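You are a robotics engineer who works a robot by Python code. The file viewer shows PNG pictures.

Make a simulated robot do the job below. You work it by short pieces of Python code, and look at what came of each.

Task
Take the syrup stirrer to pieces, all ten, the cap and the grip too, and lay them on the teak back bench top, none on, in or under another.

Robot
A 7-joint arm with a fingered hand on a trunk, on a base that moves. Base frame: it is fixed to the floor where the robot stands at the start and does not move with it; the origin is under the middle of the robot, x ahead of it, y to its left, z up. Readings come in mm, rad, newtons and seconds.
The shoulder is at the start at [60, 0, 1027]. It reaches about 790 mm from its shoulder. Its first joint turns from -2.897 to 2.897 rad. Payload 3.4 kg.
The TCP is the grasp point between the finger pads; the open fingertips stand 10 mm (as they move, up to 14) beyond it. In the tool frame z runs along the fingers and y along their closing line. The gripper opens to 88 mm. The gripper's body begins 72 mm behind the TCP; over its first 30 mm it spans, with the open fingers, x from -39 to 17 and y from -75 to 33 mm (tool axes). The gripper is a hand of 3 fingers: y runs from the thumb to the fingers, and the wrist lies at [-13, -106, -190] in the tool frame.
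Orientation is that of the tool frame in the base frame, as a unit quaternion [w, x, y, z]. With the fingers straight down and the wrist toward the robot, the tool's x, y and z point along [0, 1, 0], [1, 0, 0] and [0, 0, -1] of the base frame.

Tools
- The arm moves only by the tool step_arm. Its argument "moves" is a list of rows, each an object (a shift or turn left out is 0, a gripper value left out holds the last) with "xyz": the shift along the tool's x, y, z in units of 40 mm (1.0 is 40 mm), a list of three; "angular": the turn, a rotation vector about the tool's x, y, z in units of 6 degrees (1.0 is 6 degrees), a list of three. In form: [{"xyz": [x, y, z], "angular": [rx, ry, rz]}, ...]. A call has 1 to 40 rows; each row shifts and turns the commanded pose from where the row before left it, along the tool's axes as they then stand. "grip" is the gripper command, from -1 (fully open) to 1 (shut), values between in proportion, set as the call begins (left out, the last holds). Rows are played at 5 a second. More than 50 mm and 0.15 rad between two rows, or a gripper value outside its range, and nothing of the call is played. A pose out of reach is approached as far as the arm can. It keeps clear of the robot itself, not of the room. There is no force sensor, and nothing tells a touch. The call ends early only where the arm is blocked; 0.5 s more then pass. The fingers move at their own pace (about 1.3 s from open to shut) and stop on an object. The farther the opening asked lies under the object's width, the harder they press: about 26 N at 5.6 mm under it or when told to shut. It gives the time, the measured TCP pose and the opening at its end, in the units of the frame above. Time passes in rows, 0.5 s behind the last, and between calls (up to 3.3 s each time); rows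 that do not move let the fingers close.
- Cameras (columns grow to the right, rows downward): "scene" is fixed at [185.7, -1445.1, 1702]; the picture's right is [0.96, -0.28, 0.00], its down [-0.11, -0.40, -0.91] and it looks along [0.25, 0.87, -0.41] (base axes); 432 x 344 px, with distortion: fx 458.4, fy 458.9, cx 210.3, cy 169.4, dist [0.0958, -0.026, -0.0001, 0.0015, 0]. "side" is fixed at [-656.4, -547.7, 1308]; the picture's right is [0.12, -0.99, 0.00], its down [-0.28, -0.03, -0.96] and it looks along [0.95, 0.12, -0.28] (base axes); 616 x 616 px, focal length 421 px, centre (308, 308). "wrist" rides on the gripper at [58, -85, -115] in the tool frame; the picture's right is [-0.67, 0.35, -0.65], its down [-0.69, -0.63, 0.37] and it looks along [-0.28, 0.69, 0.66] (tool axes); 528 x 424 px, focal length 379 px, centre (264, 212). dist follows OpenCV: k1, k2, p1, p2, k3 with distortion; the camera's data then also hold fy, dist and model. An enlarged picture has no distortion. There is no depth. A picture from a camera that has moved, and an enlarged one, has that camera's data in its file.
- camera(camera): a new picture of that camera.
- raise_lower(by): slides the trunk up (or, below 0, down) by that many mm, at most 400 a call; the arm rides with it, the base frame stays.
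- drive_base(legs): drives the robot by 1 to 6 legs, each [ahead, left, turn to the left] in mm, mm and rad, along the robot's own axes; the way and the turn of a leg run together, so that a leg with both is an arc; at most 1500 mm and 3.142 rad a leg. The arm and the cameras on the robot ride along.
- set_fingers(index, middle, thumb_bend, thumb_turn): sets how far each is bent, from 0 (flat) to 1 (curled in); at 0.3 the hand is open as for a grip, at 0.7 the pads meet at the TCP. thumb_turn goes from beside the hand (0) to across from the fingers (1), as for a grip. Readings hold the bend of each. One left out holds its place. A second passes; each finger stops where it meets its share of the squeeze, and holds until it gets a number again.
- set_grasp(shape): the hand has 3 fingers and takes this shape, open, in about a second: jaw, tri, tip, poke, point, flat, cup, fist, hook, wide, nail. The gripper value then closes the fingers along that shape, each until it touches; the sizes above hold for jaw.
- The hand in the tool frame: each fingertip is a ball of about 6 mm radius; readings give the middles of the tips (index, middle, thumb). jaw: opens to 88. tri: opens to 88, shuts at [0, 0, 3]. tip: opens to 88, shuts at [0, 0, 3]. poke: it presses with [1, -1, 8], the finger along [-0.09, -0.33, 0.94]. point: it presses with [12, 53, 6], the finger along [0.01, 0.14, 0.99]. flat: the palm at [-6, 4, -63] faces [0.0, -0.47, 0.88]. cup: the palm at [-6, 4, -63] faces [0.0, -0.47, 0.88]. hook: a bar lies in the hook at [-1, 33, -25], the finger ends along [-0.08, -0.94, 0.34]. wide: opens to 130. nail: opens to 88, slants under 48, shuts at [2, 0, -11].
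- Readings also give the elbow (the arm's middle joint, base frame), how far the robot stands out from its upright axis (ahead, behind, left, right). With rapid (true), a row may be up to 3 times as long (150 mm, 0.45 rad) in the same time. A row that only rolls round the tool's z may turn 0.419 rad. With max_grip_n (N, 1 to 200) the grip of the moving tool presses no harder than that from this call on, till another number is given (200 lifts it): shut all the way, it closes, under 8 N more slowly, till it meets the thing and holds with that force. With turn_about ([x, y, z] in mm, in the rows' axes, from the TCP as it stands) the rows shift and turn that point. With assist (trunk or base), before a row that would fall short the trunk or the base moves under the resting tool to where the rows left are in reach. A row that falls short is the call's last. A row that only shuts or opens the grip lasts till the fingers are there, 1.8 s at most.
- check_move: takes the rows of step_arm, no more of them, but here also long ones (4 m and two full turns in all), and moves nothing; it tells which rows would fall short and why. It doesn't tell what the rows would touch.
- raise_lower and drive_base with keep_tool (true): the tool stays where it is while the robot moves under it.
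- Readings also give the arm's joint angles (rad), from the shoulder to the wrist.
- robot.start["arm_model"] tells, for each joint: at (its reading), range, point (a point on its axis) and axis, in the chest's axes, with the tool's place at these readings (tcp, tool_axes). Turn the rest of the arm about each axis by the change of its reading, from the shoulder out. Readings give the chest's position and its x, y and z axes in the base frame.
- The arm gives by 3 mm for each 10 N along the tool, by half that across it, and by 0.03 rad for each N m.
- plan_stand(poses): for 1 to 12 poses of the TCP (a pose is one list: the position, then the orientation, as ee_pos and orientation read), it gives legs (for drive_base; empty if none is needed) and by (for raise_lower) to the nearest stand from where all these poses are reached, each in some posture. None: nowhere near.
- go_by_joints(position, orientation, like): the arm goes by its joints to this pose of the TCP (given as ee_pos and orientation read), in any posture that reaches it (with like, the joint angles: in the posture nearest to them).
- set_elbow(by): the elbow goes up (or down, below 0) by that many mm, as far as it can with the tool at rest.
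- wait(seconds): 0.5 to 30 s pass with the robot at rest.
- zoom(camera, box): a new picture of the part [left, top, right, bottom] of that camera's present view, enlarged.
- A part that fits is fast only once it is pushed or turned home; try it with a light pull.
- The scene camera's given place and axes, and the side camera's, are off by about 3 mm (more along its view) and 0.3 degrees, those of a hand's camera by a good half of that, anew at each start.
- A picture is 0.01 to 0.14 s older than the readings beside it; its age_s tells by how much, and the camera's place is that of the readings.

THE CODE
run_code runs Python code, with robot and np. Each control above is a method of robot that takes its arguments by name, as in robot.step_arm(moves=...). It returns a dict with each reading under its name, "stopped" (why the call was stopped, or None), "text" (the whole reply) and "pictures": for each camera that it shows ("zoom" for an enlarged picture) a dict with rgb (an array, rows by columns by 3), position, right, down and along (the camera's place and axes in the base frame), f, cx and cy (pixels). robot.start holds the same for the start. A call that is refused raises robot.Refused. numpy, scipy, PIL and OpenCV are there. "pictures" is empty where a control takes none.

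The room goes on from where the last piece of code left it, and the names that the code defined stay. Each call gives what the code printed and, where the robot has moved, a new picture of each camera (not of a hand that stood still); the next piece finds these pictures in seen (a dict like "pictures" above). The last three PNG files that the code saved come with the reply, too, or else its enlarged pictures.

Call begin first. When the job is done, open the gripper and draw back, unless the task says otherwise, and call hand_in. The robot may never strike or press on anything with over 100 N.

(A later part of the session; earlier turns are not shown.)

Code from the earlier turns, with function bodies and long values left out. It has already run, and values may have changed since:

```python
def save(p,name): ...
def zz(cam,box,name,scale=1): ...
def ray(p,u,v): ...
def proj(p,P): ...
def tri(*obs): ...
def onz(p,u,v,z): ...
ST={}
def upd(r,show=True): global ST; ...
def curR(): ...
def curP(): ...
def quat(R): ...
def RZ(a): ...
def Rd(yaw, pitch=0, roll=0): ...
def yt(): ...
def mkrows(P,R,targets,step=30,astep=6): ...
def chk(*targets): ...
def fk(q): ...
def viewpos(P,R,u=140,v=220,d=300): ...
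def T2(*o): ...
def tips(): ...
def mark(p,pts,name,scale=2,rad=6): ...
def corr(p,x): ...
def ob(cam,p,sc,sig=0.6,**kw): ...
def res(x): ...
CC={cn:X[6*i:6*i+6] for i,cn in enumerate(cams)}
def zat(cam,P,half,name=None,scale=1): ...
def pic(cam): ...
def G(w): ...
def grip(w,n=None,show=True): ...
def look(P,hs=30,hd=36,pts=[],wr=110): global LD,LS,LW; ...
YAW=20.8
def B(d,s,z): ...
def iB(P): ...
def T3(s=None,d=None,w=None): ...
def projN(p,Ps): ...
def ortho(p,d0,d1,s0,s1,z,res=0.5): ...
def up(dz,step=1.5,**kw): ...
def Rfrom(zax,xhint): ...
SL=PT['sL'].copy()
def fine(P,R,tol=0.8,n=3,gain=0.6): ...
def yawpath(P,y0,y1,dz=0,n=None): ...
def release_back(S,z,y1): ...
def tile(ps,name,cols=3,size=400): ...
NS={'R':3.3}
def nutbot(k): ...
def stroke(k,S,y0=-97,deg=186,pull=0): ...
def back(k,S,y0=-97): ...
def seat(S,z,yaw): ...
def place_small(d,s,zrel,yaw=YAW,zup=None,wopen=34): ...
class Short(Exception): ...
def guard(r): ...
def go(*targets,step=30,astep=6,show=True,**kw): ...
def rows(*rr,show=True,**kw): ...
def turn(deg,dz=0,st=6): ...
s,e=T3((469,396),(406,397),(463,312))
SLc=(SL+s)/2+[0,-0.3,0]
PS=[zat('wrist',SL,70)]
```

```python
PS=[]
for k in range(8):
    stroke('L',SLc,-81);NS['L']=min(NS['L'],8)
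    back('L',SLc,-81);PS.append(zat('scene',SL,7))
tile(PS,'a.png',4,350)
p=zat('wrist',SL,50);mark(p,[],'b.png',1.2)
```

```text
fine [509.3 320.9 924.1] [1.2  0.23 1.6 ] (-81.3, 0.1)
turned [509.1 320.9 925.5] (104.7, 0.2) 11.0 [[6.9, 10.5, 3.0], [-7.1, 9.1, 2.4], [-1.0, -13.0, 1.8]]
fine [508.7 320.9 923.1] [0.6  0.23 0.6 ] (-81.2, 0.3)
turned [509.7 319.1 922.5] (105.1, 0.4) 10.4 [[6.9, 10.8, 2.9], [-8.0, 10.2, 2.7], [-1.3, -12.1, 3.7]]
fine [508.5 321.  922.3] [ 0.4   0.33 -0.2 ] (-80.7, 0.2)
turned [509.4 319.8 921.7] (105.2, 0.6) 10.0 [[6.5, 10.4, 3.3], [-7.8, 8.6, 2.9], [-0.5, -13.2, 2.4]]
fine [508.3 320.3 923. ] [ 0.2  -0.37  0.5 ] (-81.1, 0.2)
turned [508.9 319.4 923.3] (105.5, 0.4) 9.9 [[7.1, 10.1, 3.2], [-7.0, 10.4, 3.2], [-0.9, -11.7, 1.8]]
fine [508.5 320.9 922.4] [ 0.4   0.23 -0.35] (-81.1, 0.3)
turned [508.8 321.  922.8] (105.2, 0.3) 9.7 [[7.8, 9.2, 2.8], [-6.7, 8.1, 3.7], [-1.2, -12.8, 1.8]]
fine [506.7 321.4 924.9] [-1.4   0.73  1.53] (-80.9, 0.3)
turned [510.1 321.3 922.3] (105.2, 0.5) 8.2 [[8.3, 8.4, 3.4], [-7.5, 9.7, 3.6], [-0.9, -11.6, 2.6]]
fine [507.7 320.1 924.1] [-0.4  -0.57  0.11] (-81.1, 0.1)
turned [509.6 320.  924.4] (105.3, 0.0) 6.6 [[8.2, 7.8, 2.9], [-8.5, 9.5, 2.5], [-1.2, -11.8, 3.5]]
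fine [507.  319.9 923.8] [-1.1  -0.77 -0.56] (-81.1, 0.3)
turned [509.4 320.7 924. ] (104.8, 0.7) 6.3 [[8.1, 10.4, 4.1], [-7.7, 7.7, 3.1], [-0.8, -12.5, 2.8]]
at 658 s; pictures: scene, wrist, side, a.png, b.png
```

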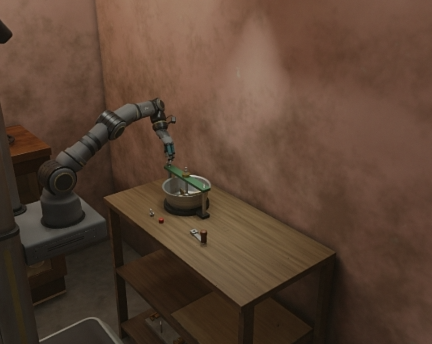

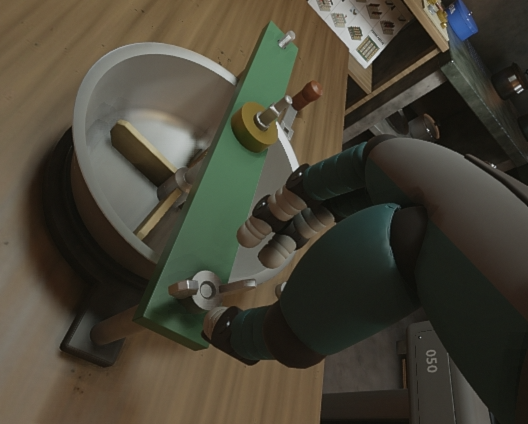

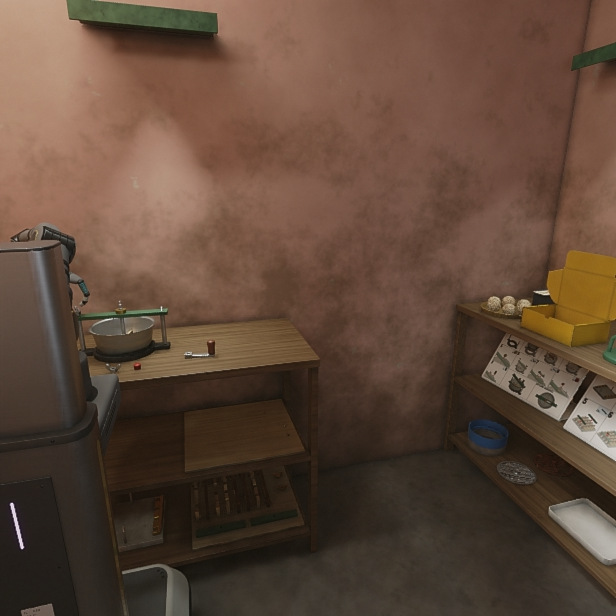

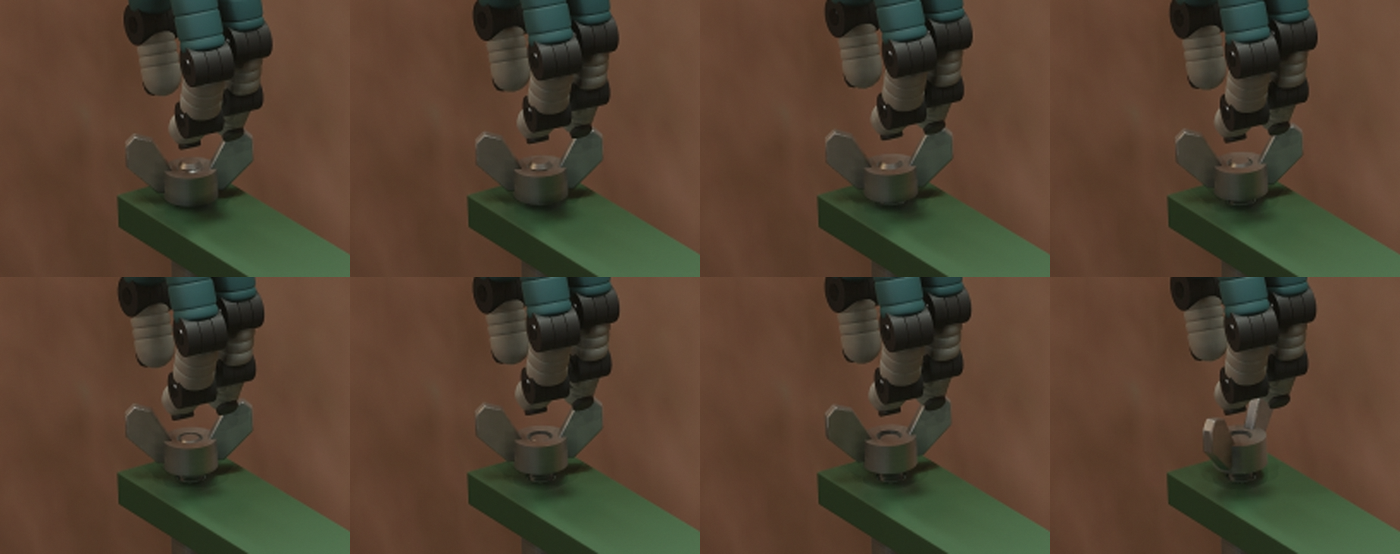

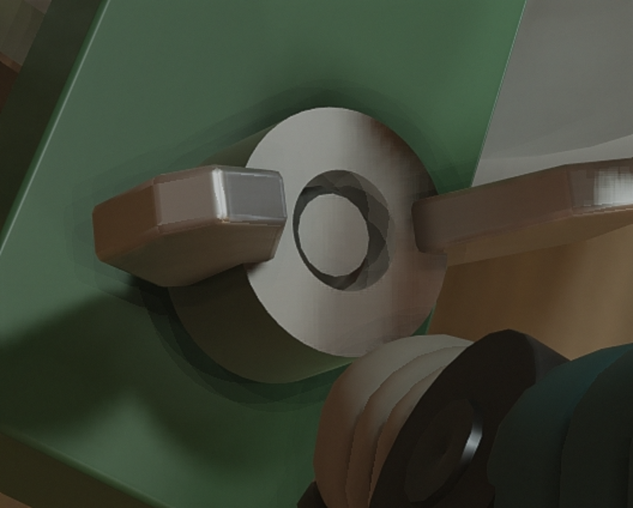

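```python
pc=corr(p,np.zeros(6))
w1=onz(p,203/1.2,195/1.2,937.8);w2=onz(p,615/1.2,185/1.2,937.8);print(w1,w2)
d=w1-w2;th=np.degrees(np.arctan2(d[1],d[0]))-90;th=(th+90)%180-90;print(th)
y0=th+5
go(*yawpath(curP(),yt()[0],y0),astep=8.5)
seat(SLc,924.5,y0);grip(0,10)
PS=[zat('wrist',SL,70)]
turn(90-y0,1.0)
up(8,step=2);PS.append(zat('scene',SL,10));print(ST['fingertips'])
tile(PS,'a.png',2,600)
```

```text
[520.2 336.6 937.8] [497.7 310.3 937.8]
-40.54742836863436
t 659.5 pos [507.1, 320.7, 952.4] yaw/tilt (-35.5, 0.4) w 31.2 stop None
fine [507.5 321.4 924.3] [-0.6   0.73 -0.2 ] (-35.5, 0.2)
t 663.3 pos [508.4, 320.4, 924.3] yaw/tilt (-35.5, 0.2) w 11.5 stop None
tips [[7.7, 10.0, 4.2], [-8.0, 10.7, 3.0], [-0.4, -13.0, 1.5]] bend [0.66, 0.67, 0.63, 1.0]
turned [508.3 320.1 924.6] (89.9, 0.3) 11.0 [[6.6, 9.0, 2.0], [-8.1, 9.3, 2.7], [-0.7, -13.3, 2.0]]
t 670.2 pos [507.6, 321.5, 930.1] yaw/tilt (89.8, 0.2) w 9.8 stop None
[[6.6, 9.0, 2.0], [-7.6, 10.2, 3.4], [-0.1, -12.9, 2.6]]
at 670 s; pictures: scene, wrist, side, a.png
```

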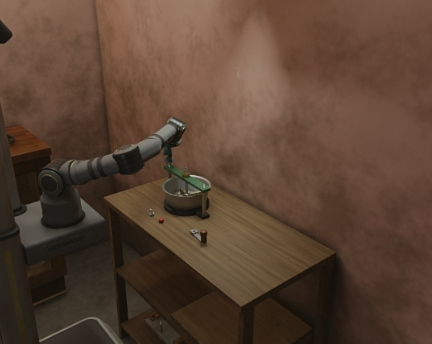

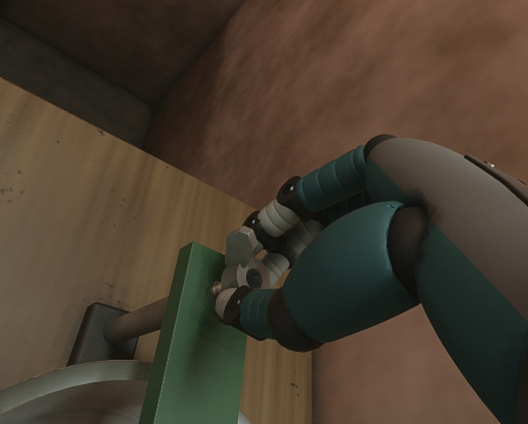

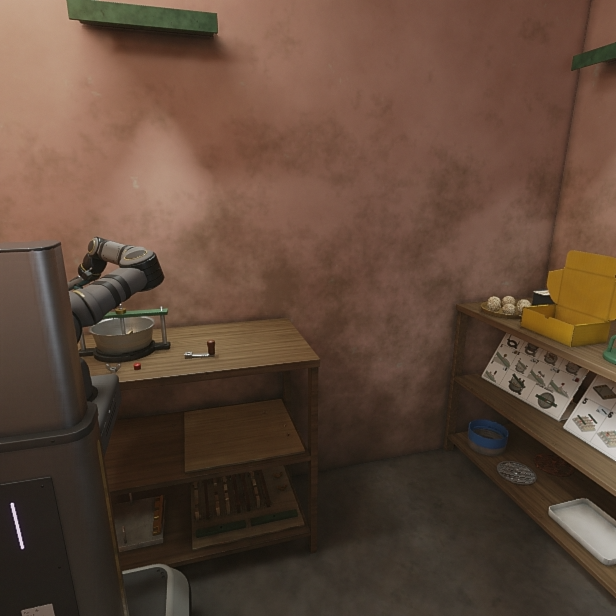

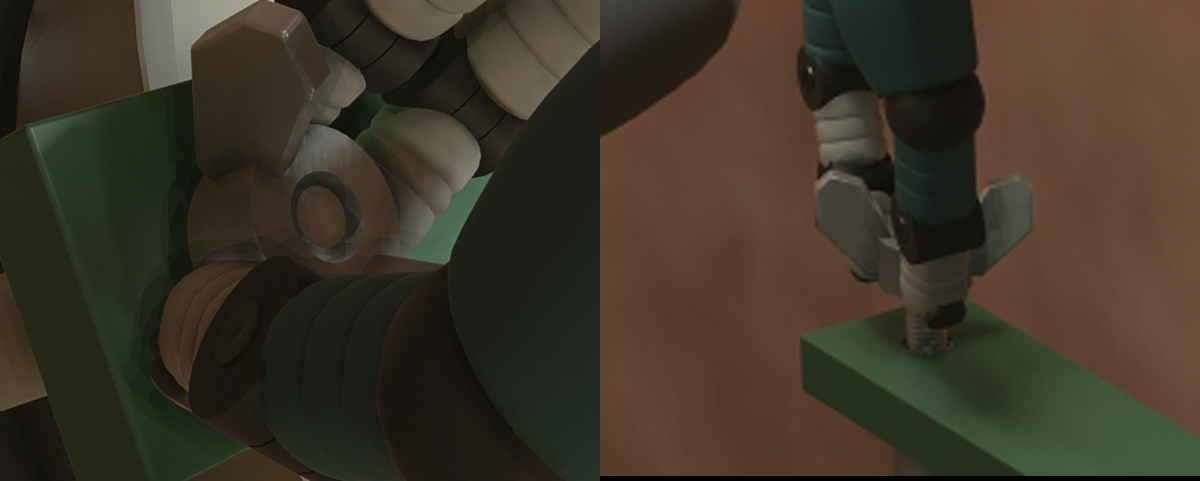

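```python
up(25,step=5)
go(*yawpath(curP(),yt()[0],YAW))
print(ST['elbow'],ST['joint angles'])
upd(robot.set_elbow(by=150));print(ST['elbow'],ST['joint angles'])
R=Rd(YAW)
print(chk((B(-80,200,960),R),(B(-80,200,870),R),(B(-80,200,789),R)))
```

```text
t 671.5 pos [509.1, 321.3, 956.0] yaw/tilt (89.8, 0.2) w 9.7 stop None
t 674.5 pos [509.4, 321.7, 956.2] yaw/tilt (20.9, 0.3) w 9.7 stop None
[219.9, 45.6, 1245.9] [0.794, 0.534, 1.155, 1.806, -1.079, 0.661, 0.911]
t 676.0 pos [508.2, 321.0, 956.2] yaw/tilt (21.0, 0.3) w 9.7 stop None
[175.5, 108.6, 1265.3] [0.103, 0.283, 0.279, 1.812, -0.412, 0.443, 0.48]
every row is in reach
fingertips at the last pose, as now bent (base frame): [[413.0, 373.0, 787.0], [419.0, 359.0, 787.0], [395.0, 359.0, 788.0]]
at 676 s; pictures: scene, wrist, side
```

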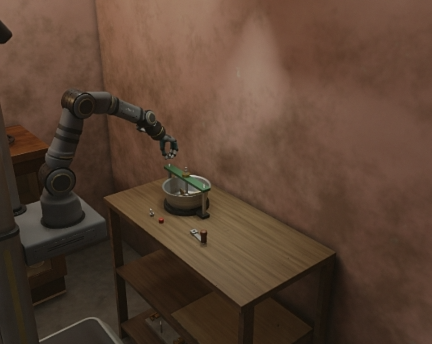

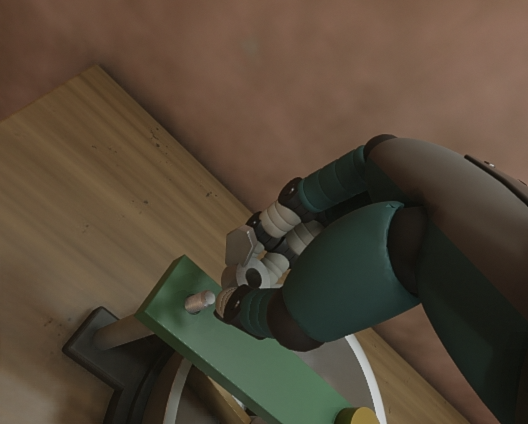

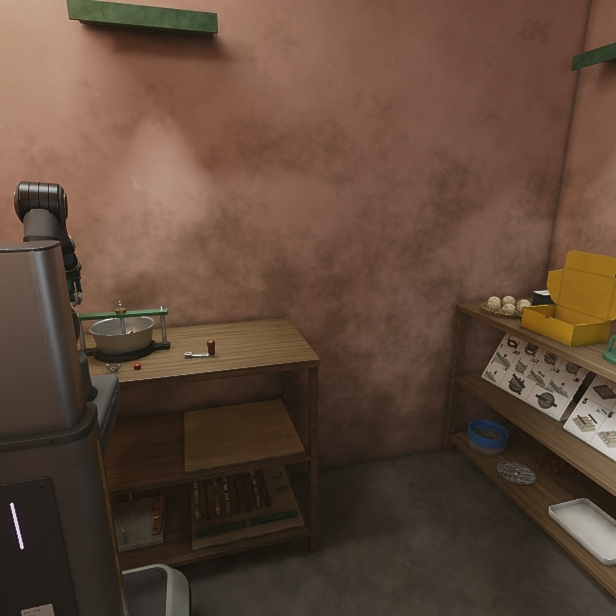

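```python
place_small(-90,195,789.7,zup=958)
go((B(-90,195,985),Rd(YAW)),(B(0,0,985),Rd(YAW)))
global LS
BU=B(0,0,921)
p=zat('scene',BU,14);LS=p;mark(p,[],'b.png',2)
LD=zat('side',BU,14);LW=zat('wrist',BU,60);mark(LW,[],'c.png',1.6)
```

```text
t 682.7 pos [399.3, 354.1, 790.0] yaw/tilt (20.5, 0.3) w 9.9 stop None
t 686.0 pos [398.1, 354.6, 835.2] yaw/tilt (20.5, 0.3) w 34.1 stop None
t 689.9 pos [553.7, 207.0, 986.8] yaw/tilt (20.9, 0.4) w 33.8 stop None
at 690 s; pictures: scene, wrist, side, a.png, b.png, c.png
```

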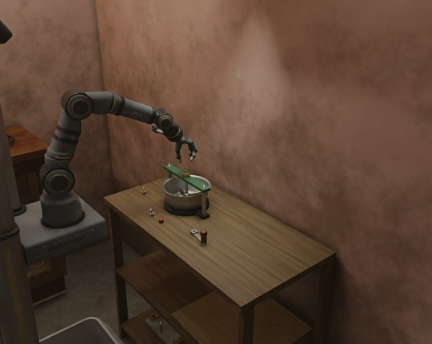

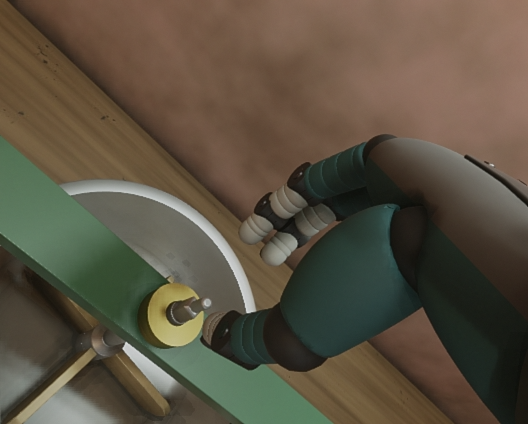

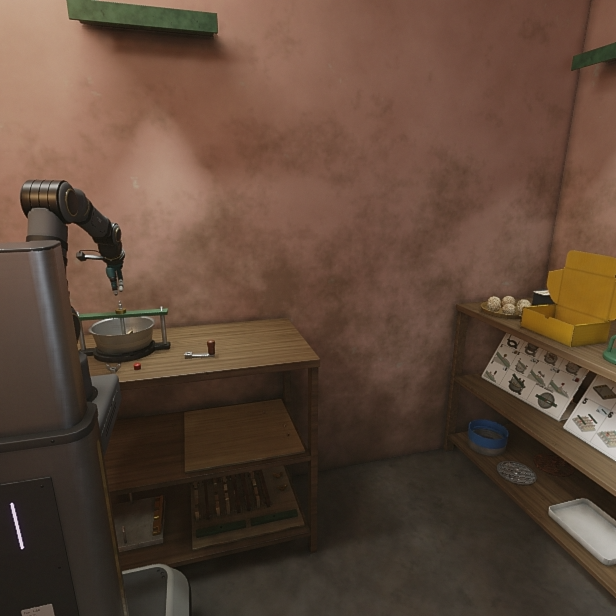

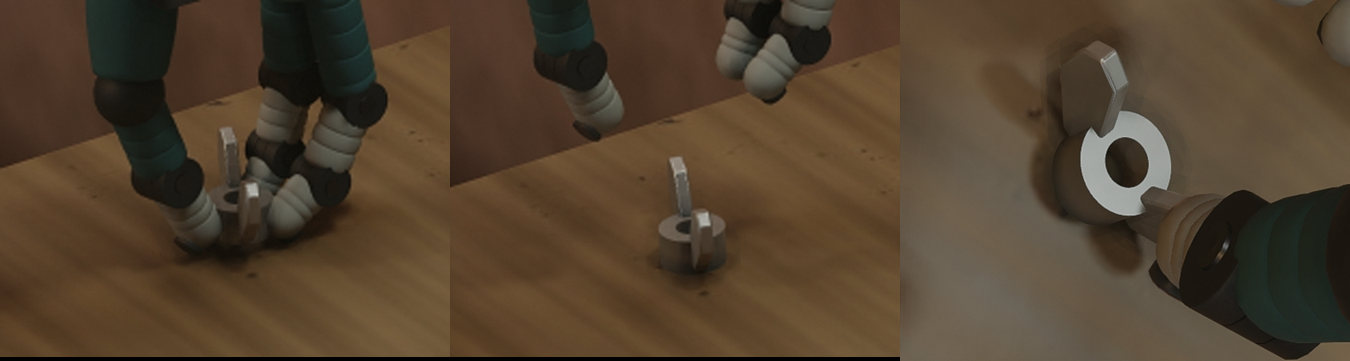

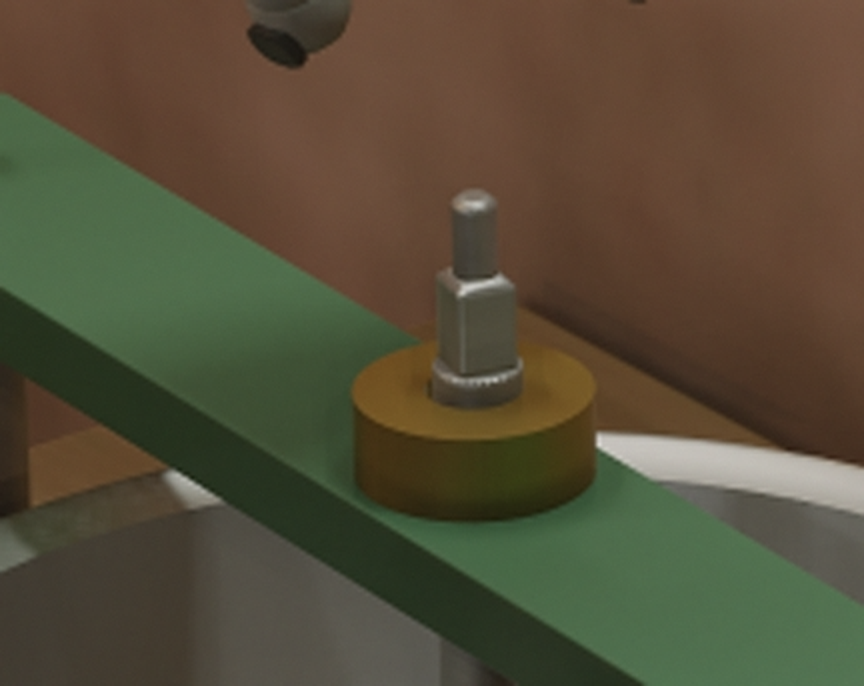

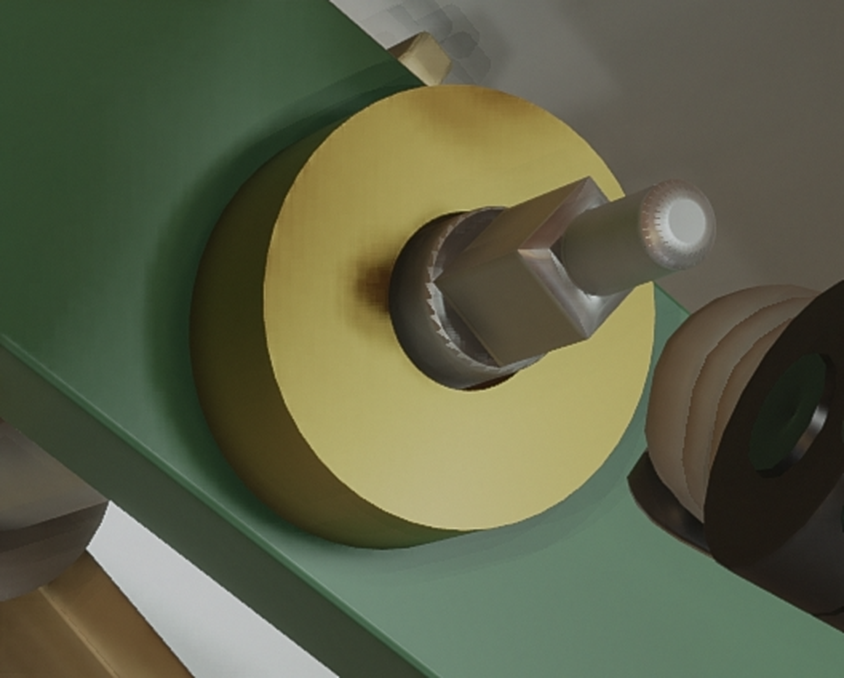

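```python
bu,e=T3((475,390),None,(459,307));print(bu,e)
pn,e=T3((474,193),None,(684,222));print(pn,e)
R=Rd(YAW);grip(54,show=False)
tg=np.array([bu[0],bu[1],920.5])
go((tg+[0,0,25],R));go((tg,R),step=6);fine(tg,R,0.8,2)
grip(38);grip(0,10)
up(8,step=2);PS=[zat('scene',BU,16),zat('side',BU,18)]
up(10,step=2.5);PS+=[zat('scene',BU,16),zat('side',BU,18)]
print(ST['fingertips'])
tile(PS,'a.png',2,600)
```

```text
[553.3 203.9 922.2] [0.4, 0.4]
[554.  203.8 950.7] [0.1, 0.1]
t 691.7 pos [552.9, 202.9, 943.2] yaw/tilt (20.9, 0.3) w 52.9 stop None
t 693.0 pos [554.8, 204.1, 920.3] yaw/tilt (20.9, 0.3) w 52.9 stop None
fine [552.9 205.3 920.9] [-0.4  1.4  0.4] (20.9, 0.4)
t 694.9 pos [552.9, 205.3, 921.1] yaw/tilt (20.9, 0.4) w 37.2 stop None
tips [[7.3, 24.2, 2.6], [-7.6, 24.2, 3.4], [0.0, -23.5, 1.7]] bend [0.54, 0.54, 0.53, 1.0]
t 696.2 pos [553.3, 205.6, 921.2] yaw/tilt (20.9, 0.4) w 25.8 stop None
tips [[7.1, 17.8, 2.1], [-6.6, 18.1, 3.6], [-0.3, -20.2, 1.7]] bend [0.59, 0.58, 0.58, 1.0]
t 697.5 pos [555.0, 203.0, 927.8] yaw/tilt (20.9, 0.4) w 26.5 stop None
t 698.9 pos [553.6, 203.5, 938.7] yaw/tilt (20.9, 0.4) w 26.6 stop None
[[6.9, 17.0, 3.6], [-7.1, 18.7, 2.8], [-0.2, -20.6, 2.7]]
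at 699 s; pictures: scene, wrist, side, a.png
```

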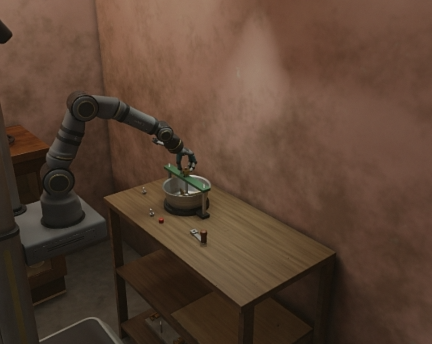

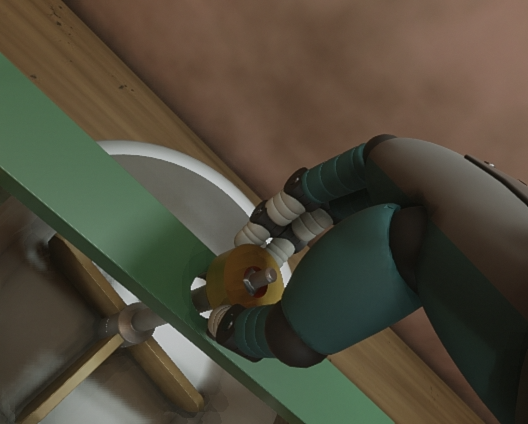

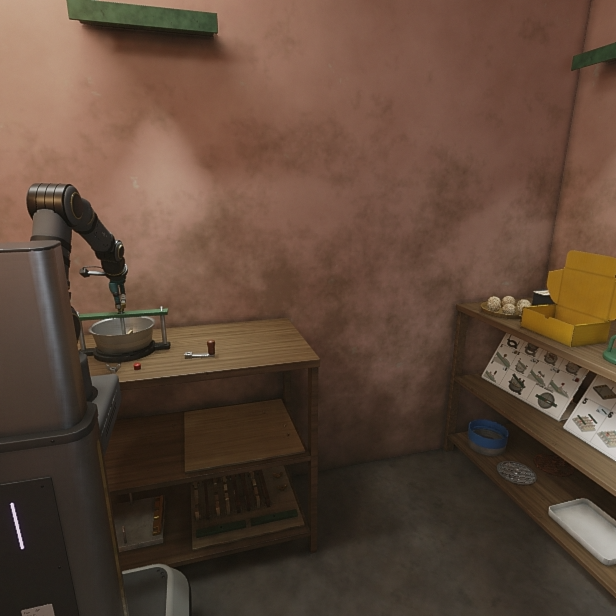

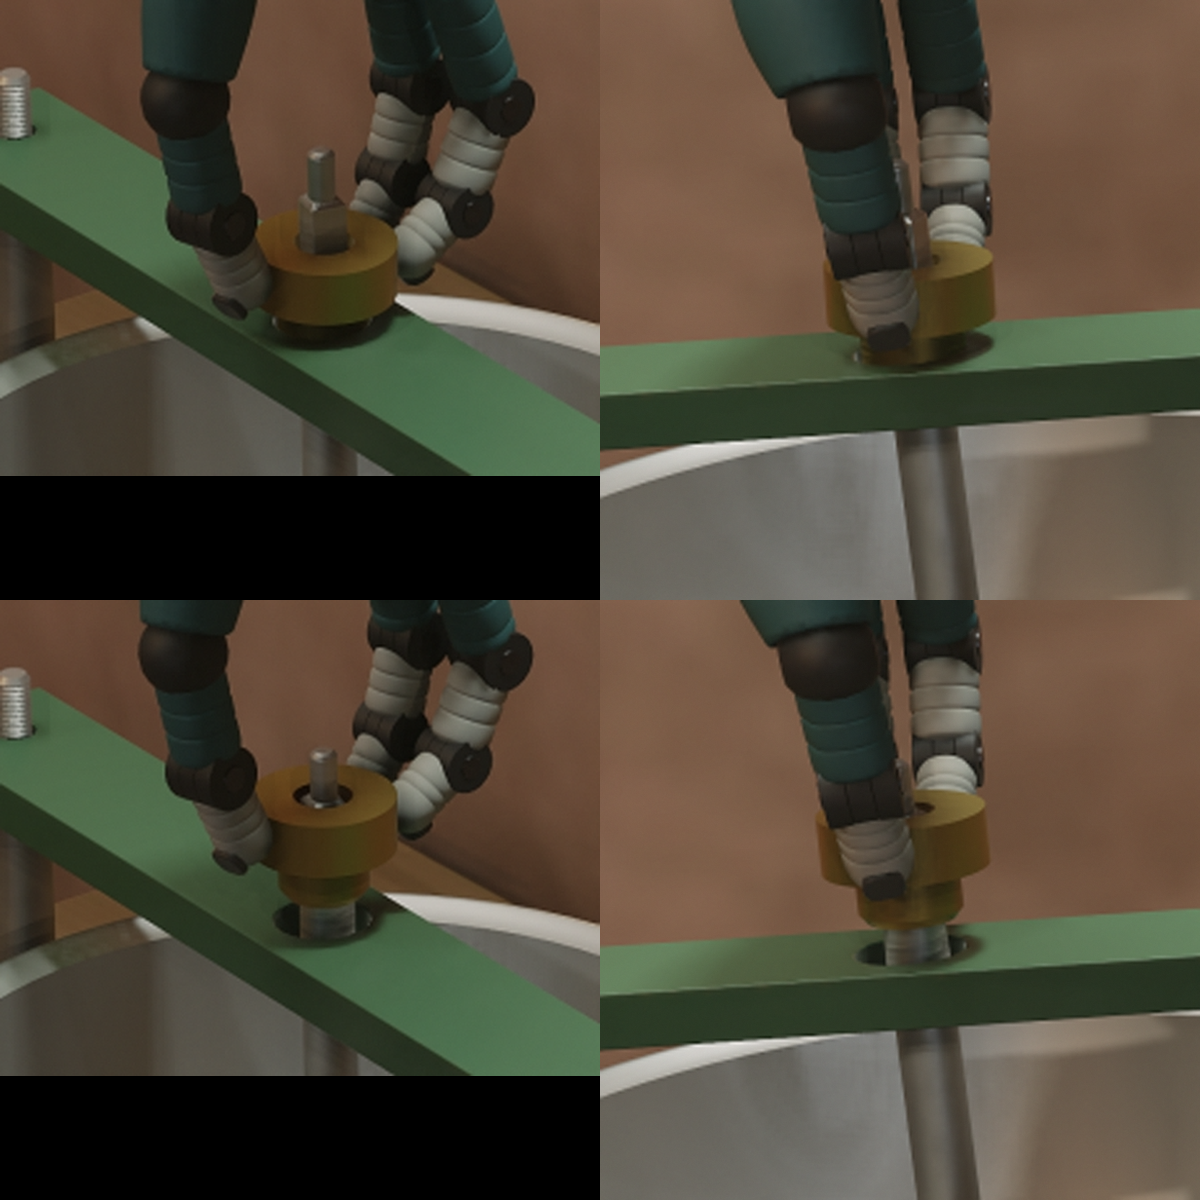

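```python
up(48,step=5)
p=zat('side',curP()-[0,0,15],12);mark(p,[curP()-[0,0,20.7],curP()-[0,0,10.7]],'b.png',1.2,rad=1)
PS=[zat('scene',B(0,0,900),30)]
R=Rd(YAW)
print(chk((B(70,205,985),R),(B(70,205,800),R)))
go((B(70,205,985),R),(B(70,205,820),R),step=22)
p=zat('scene',curP()-[0,0,15],12);mark(p,[curP()-[0,0,20.7],curP()-[0,0,10.7]],'c.png',1.6,rad=1)
tile(PS,'a.png',1,700)
```

```text
t 701.4 pos [553.3, 203.4, 986.3] yaw/tilt (20.9, 0.4) w 24.9 stop None
every row is in reach
fingertips at the last pose, as now bent (base frame): [[559.0, 435.0, 798.0], [565.0, 421.0, 798.0], [527.0, 414.0, 799.0]]
t 706.0 pos [546.7, 419.9, 821.4] yaw/tilt (20.9, 0.3) w 24.8 stop None
at 706 s; pictures: scene, wrist, side, b.png, c.png, a.png
```

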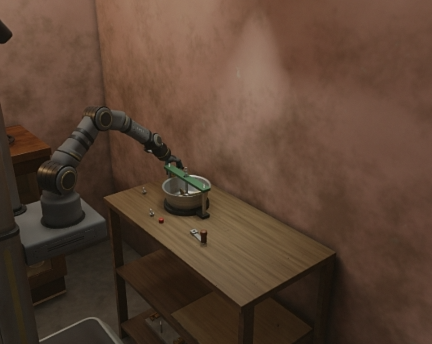

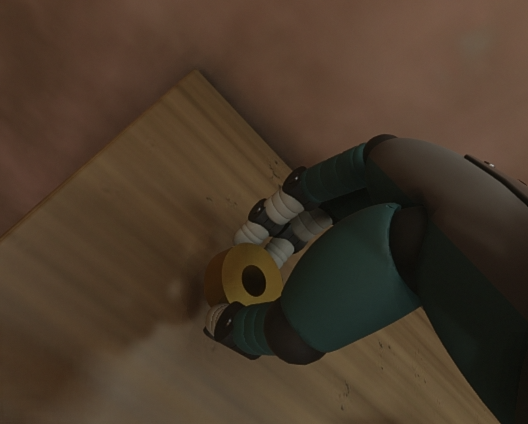

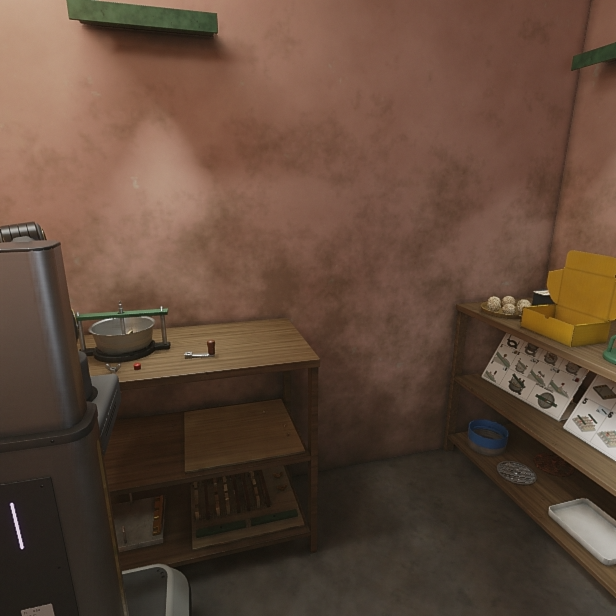

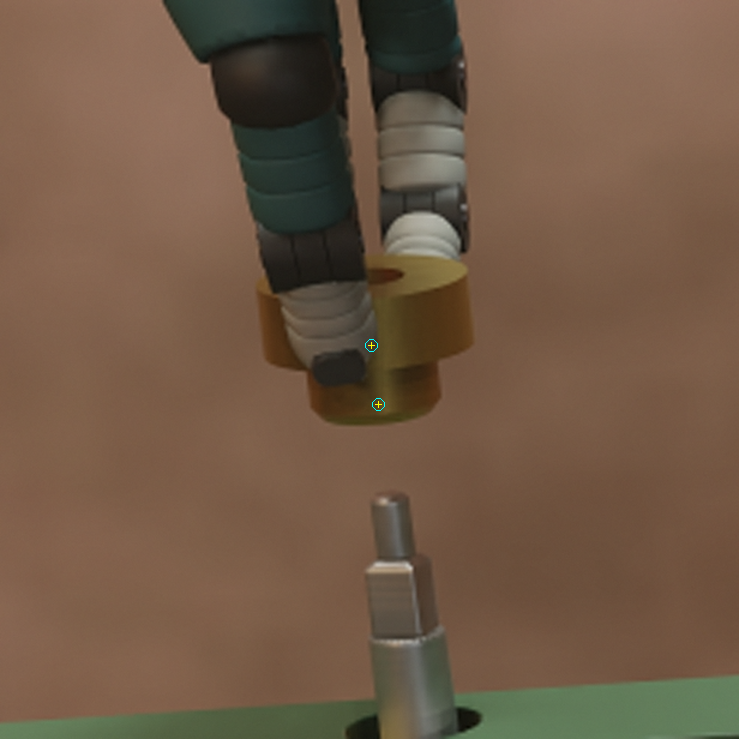

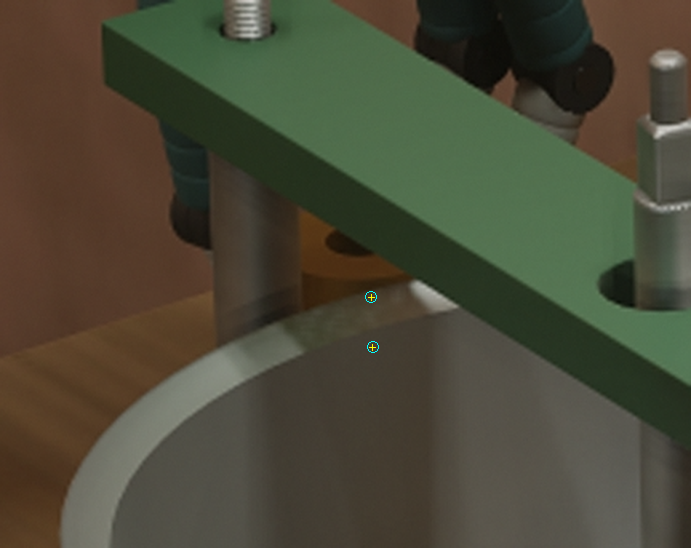

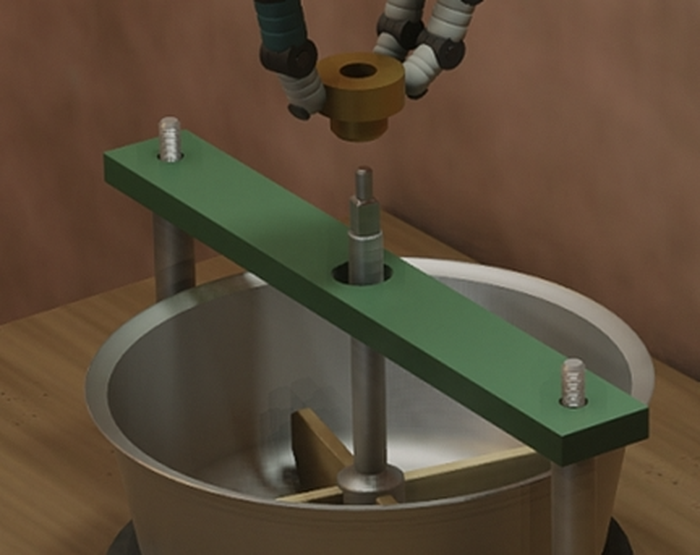

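```python
go((curP()*[1,1,0]+[0,0,804],None),step=5)
go((curP()*[1,1,0]+[0,0,799.8],None),step=1.5)
assert curP()[2]<802
grip(34,show=False);grip(42,show=False);grip(56)
up(45,step=10)
p=zat('wrist',B(70,205,795),80);mark(p,[],'a.png',1.3)
```

```text
t 707.2 pos [546.9, 420.5, 804.5] yaw/tilt (20.9, 0.3) w 24.8 stop None
t 708.3 pos [546.4, 419.8, 799.4] yaw/tilt (20.9, 0.3) w 24.8 stop None
t 711.2 pos [544.4, 420.1, 799.2] yaw/tilt (20.9, 0.3) w 56.0 stop None
tips [[6.9, 33.8, 3.9], [-6.8, 33.1, 3.1], [-0.1, -33.6, 3.4]] bend [0.45, 0.45, 0.45, 1.0]
t 712.7 pos [544.7, 420.3, 845.9] yaw/tilt (20.9, 0.3) w 55.9 stop None
at 713 s; pictures: scene, wrist, side, a.png
```

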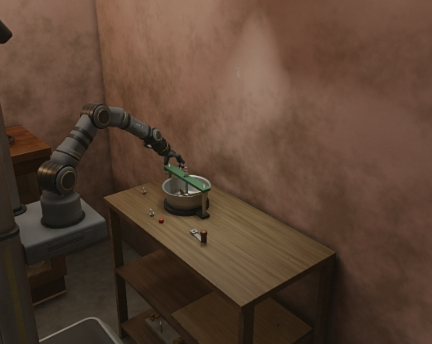

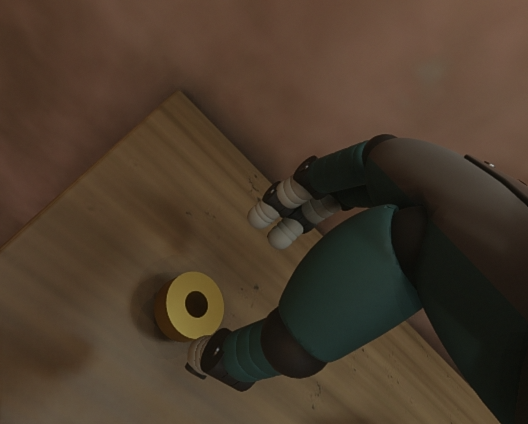

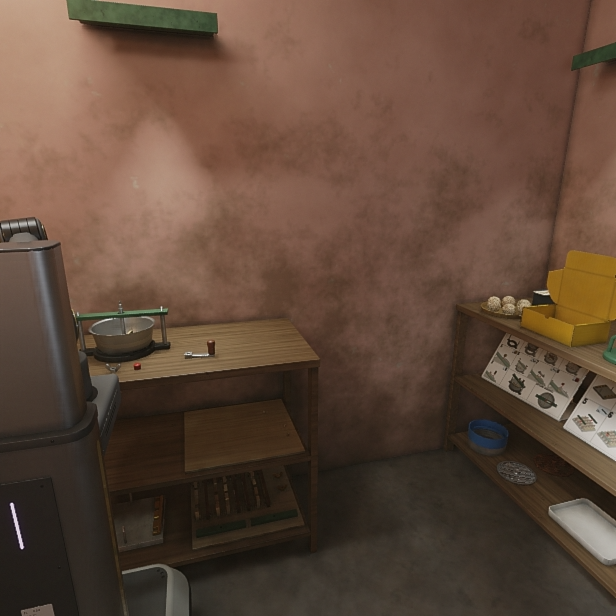

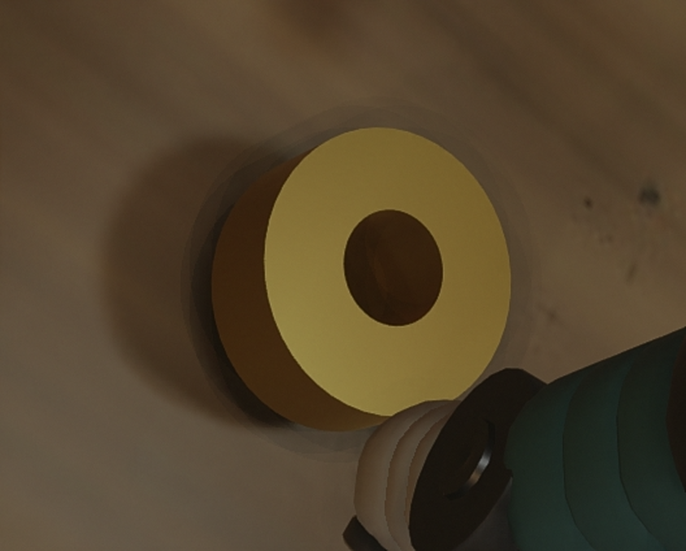

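```python
print('back left corner',iB(onz(corr(seen['wrist'],CC['wrist']),181,90,779)))
R=Rd(YAW)
go((curP()*[1,1,0]+[0,0,990],R),(B(0,0,990),R))
grip(58,show=False)
LS=zat('scene',B(0,0,910),36);LD=zat('side',B(0,0,910),50)
mark(LS,[B(0,125,924.4),B(0,-125,924.4),B(-17.3,140,910.4),B(-17.3,-140,910.4),B(17.3,-140,910.4),B(0,0,910.4)],'b.png',2,rad=1)
tg=B(0,0,907.5)
go((tg+[0,0,30],R));go((tg,R),step=6);fine(tg,R,0.7,3)
grip(42);grip(0,18)
up(6,step=1.5);PS=[zat('side',B(0,0,910),52)]
up(8,step=2);PS+=[zat('side',B(0,0,910),52)]
print(ST['fingertips'])
tile(PS,'a.png',2,700)
```

```text
back left corner [198.4 286.6 779. ]
t 716.7 pos [554.0, 205.5, 989.8] yaw/tilt (20.8, 0.5) w 55.9 stop None
t 718.1 pos [551.4, 203.9, 936.4] yaw/tilt (20.4, 0.3) w 58.3 stop None
t 719.4 pos [552.1, 203.8, 908.9] yaw/tilt (20.9, 0.4) w 58.3 stop None
fine [552.9 203.8 906.2] [ 0.2 -0.6 -1.3] (20.9, 0.0)
t 722.4 pos [552.9, 203.9, 906.4] yaw/tilt (20.9, 0.1) w 41.1 stop None
tips [[7.1, 27.3, 3.0], [-6.9, 25.5, 3.1], [0.2, -27.1, 1.7]] bend [0.51, 0.52, 0.51, 1.0]
t 723.7 pos [552.8, 203.8, 906.1] yaw/tilt (20.8, 0.1) w 29.4 stop None
tips [[8.4, 21.4, 3.3], [-7.6, 21.3, 3.6], [0.8, -21.7, 2.3]] bend [0.56, 0.57, 0.56, 1.0]
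t 724.7 pos [552.0, 204.2, 911.2] yaw/tilt (20.8, 0.2) w 28.8 stop None
t 726.0 pos [553.4, 205.3, 921.7] yaw/tilt (20.8, 0.2) w 28.9 stop None
[[8.4, 21.4, 3.3], [-7.6, 21.3, 3.6], [-0.1, -21.9, 3.4]]
at 726 s; pictures: scene, wrist, side, b.png, a.png
```

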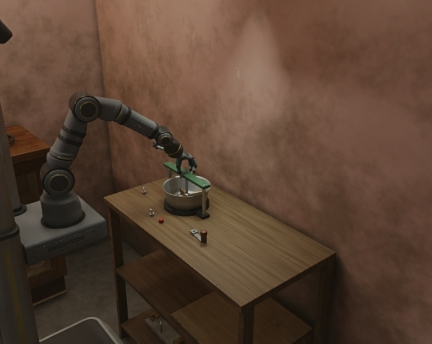

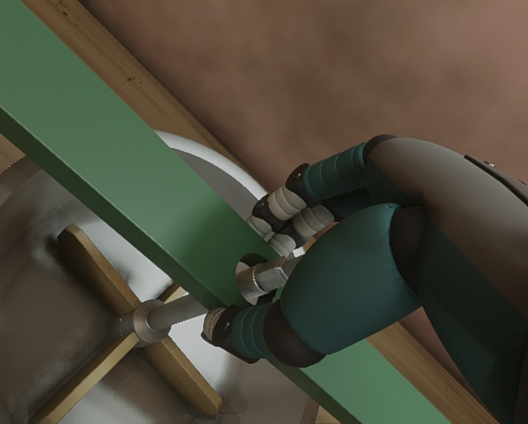

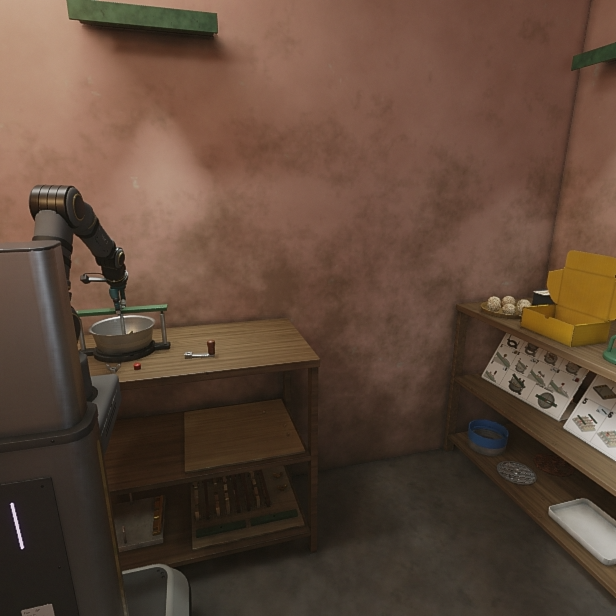

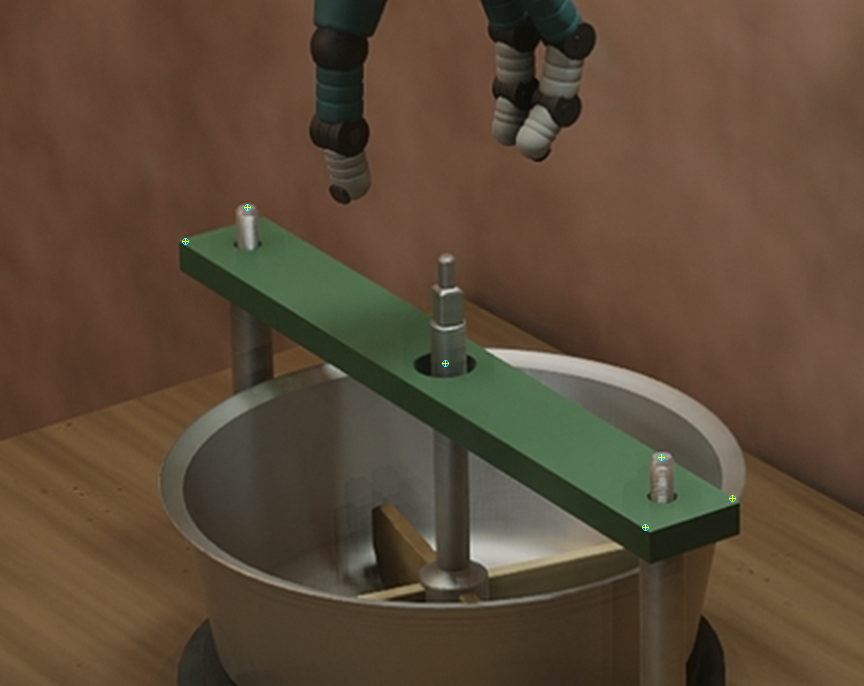

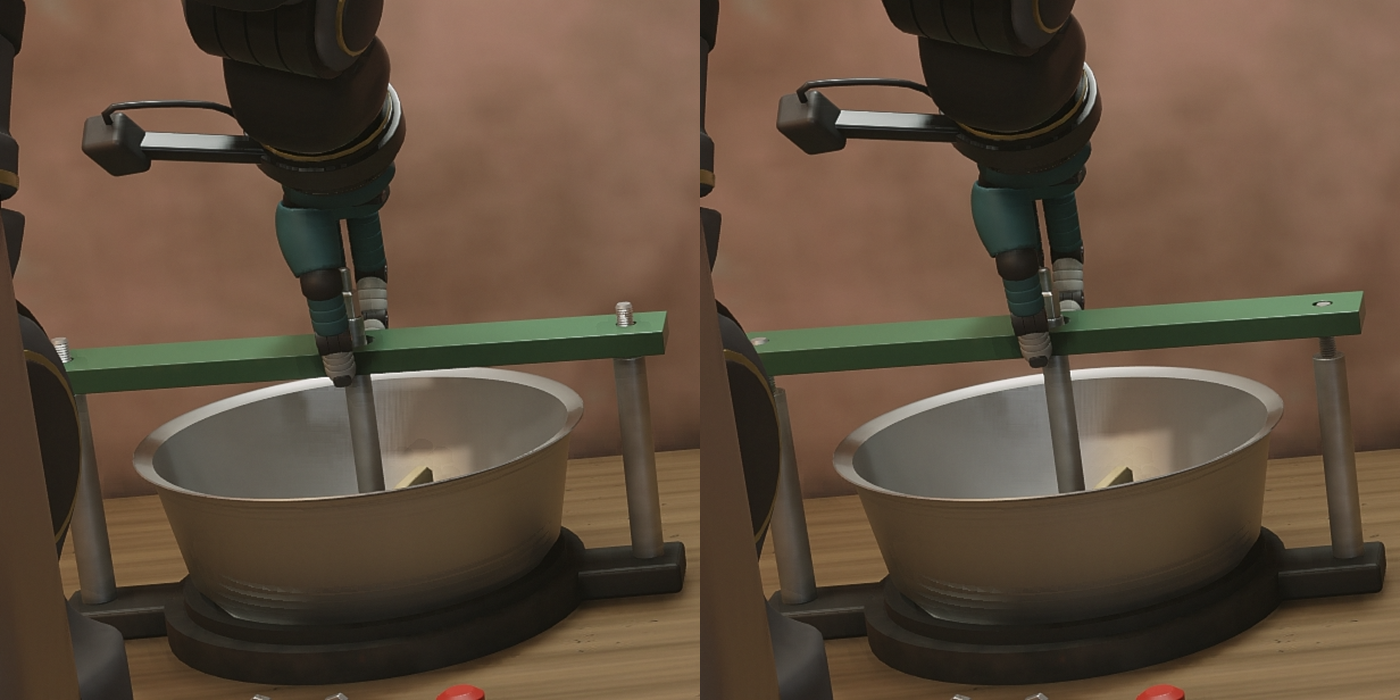

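```python
up(16,step=2);PS=[zat('side',B(0,0,920),52)]
up(45,step=5);PS+=[zat('side',B(0,0,930),52)]
print(ST['fingertips'])
tile(PS,'a.png',2,700)
```

```text
t 727.9 pos [554.1, 204.8, 937.4] yaw/tilt (20.9, 0.2) w 28.9 stop None
t 730.2 pos [552.7, 204.9, 983.0] yaw/tilt (20.9, 0.2) w 28.7 stop None
[[6.5, 21.4, 2.9], [-7.6, 21.3, 3.6], [0.8, -21.9, 2.0]]
at 730 s; pictures: scene, wrist, side, a.png
```

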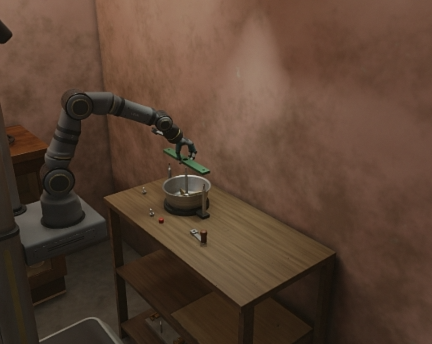

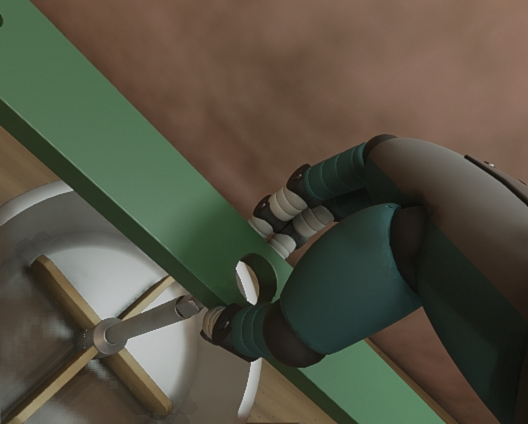

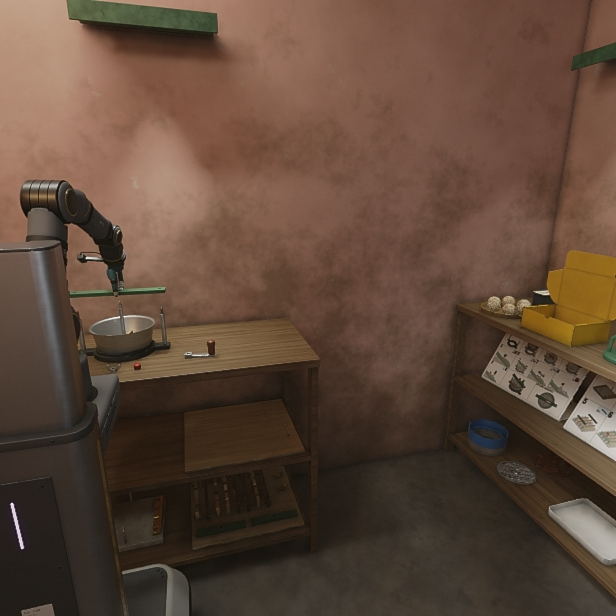

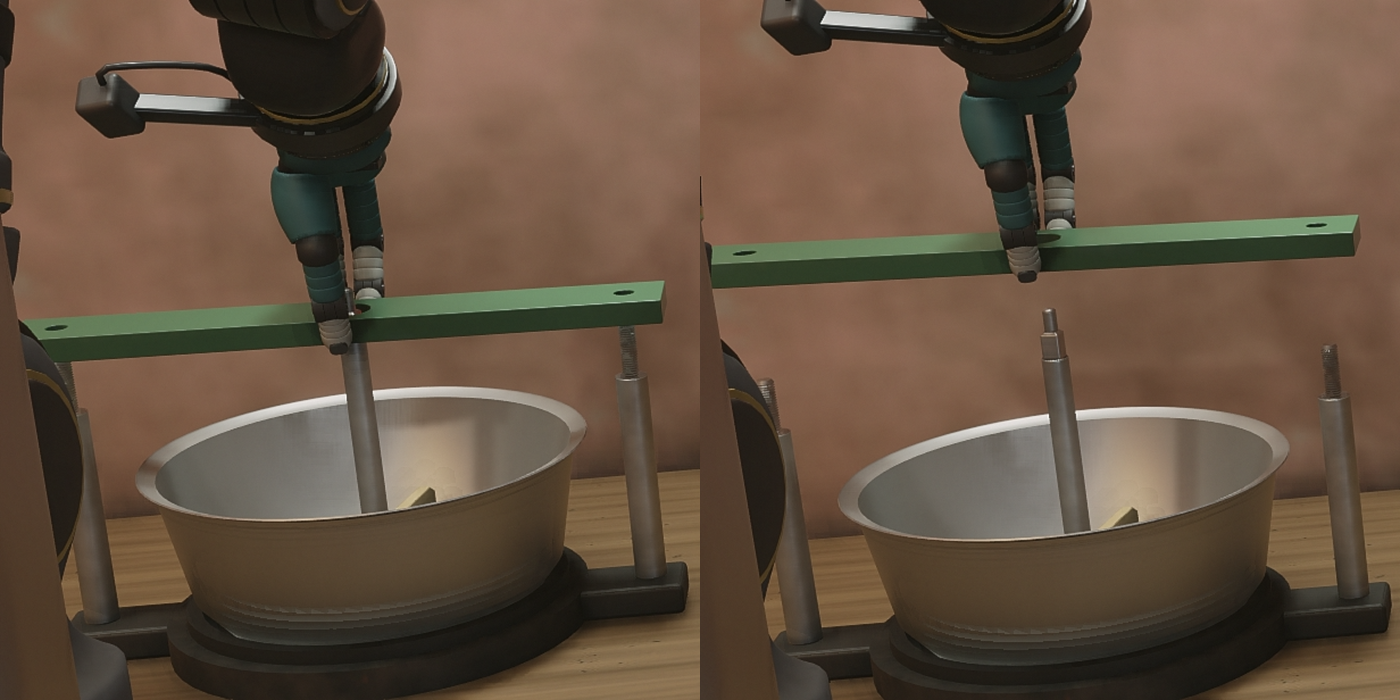

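```python
up(10,step=5)
r=upd(robot.drive_base(legs=[[0,-230,0]]));print(r['text'])
R=Rd(22.5)
print(chk((B(140,-335,960),R),(B(140,-335,790),R)))
```

```text
t 731.0 pos [554.8, 203.2, 991.6] yaw/tilt (20.9, 0.2) w 28.7 stop None
t 732.9 pos [641.9, -12.9, 991.1] yaw/tilt (20.6, 0.1) w 28.5 stop None
time_s: 732.9
ee_pos: [641.9, -12.9, 991.1]
orientation: [-0.001, 0.569, 0.822, 0.0]
gripper_width: 28.5
shape: tri
bend: [0.56, 0.56, 0.56, 1.0]
fingertips: [[6.5, 21.4, 2.9], [-7.6, 21.3, 3.6], [-0.1, -21.6, 2.0]]
joint angles: [0.241, 0.225, 0.066, 1.756, 0.164, 0.529, -0.271]
elbow: [253.2, -124.3, 1274.5]
trunk travel left (down, up): [-501.0, 89.0]
robot x, y, heading: [107.9, -162.5, 0.382]
stands out: [602.0, 271.0, 280.0, 277.0]
chest position: [108.7, -163.7, 1028.0]
chest axes: [[0.927, 0.3751, 0.0], [-0.3751, 0.927, -0.0008], [-0.0003, 0.0007, 1.0]]
every row is in reach
fingertips at the last pose, as now bent (base frame): [[818.0, -44.0, 788.0], [824.0, -57.0, 788.0], [781.0, -67.0, 789.0]]
at 733 s; pictures: scene, wrist, side
```

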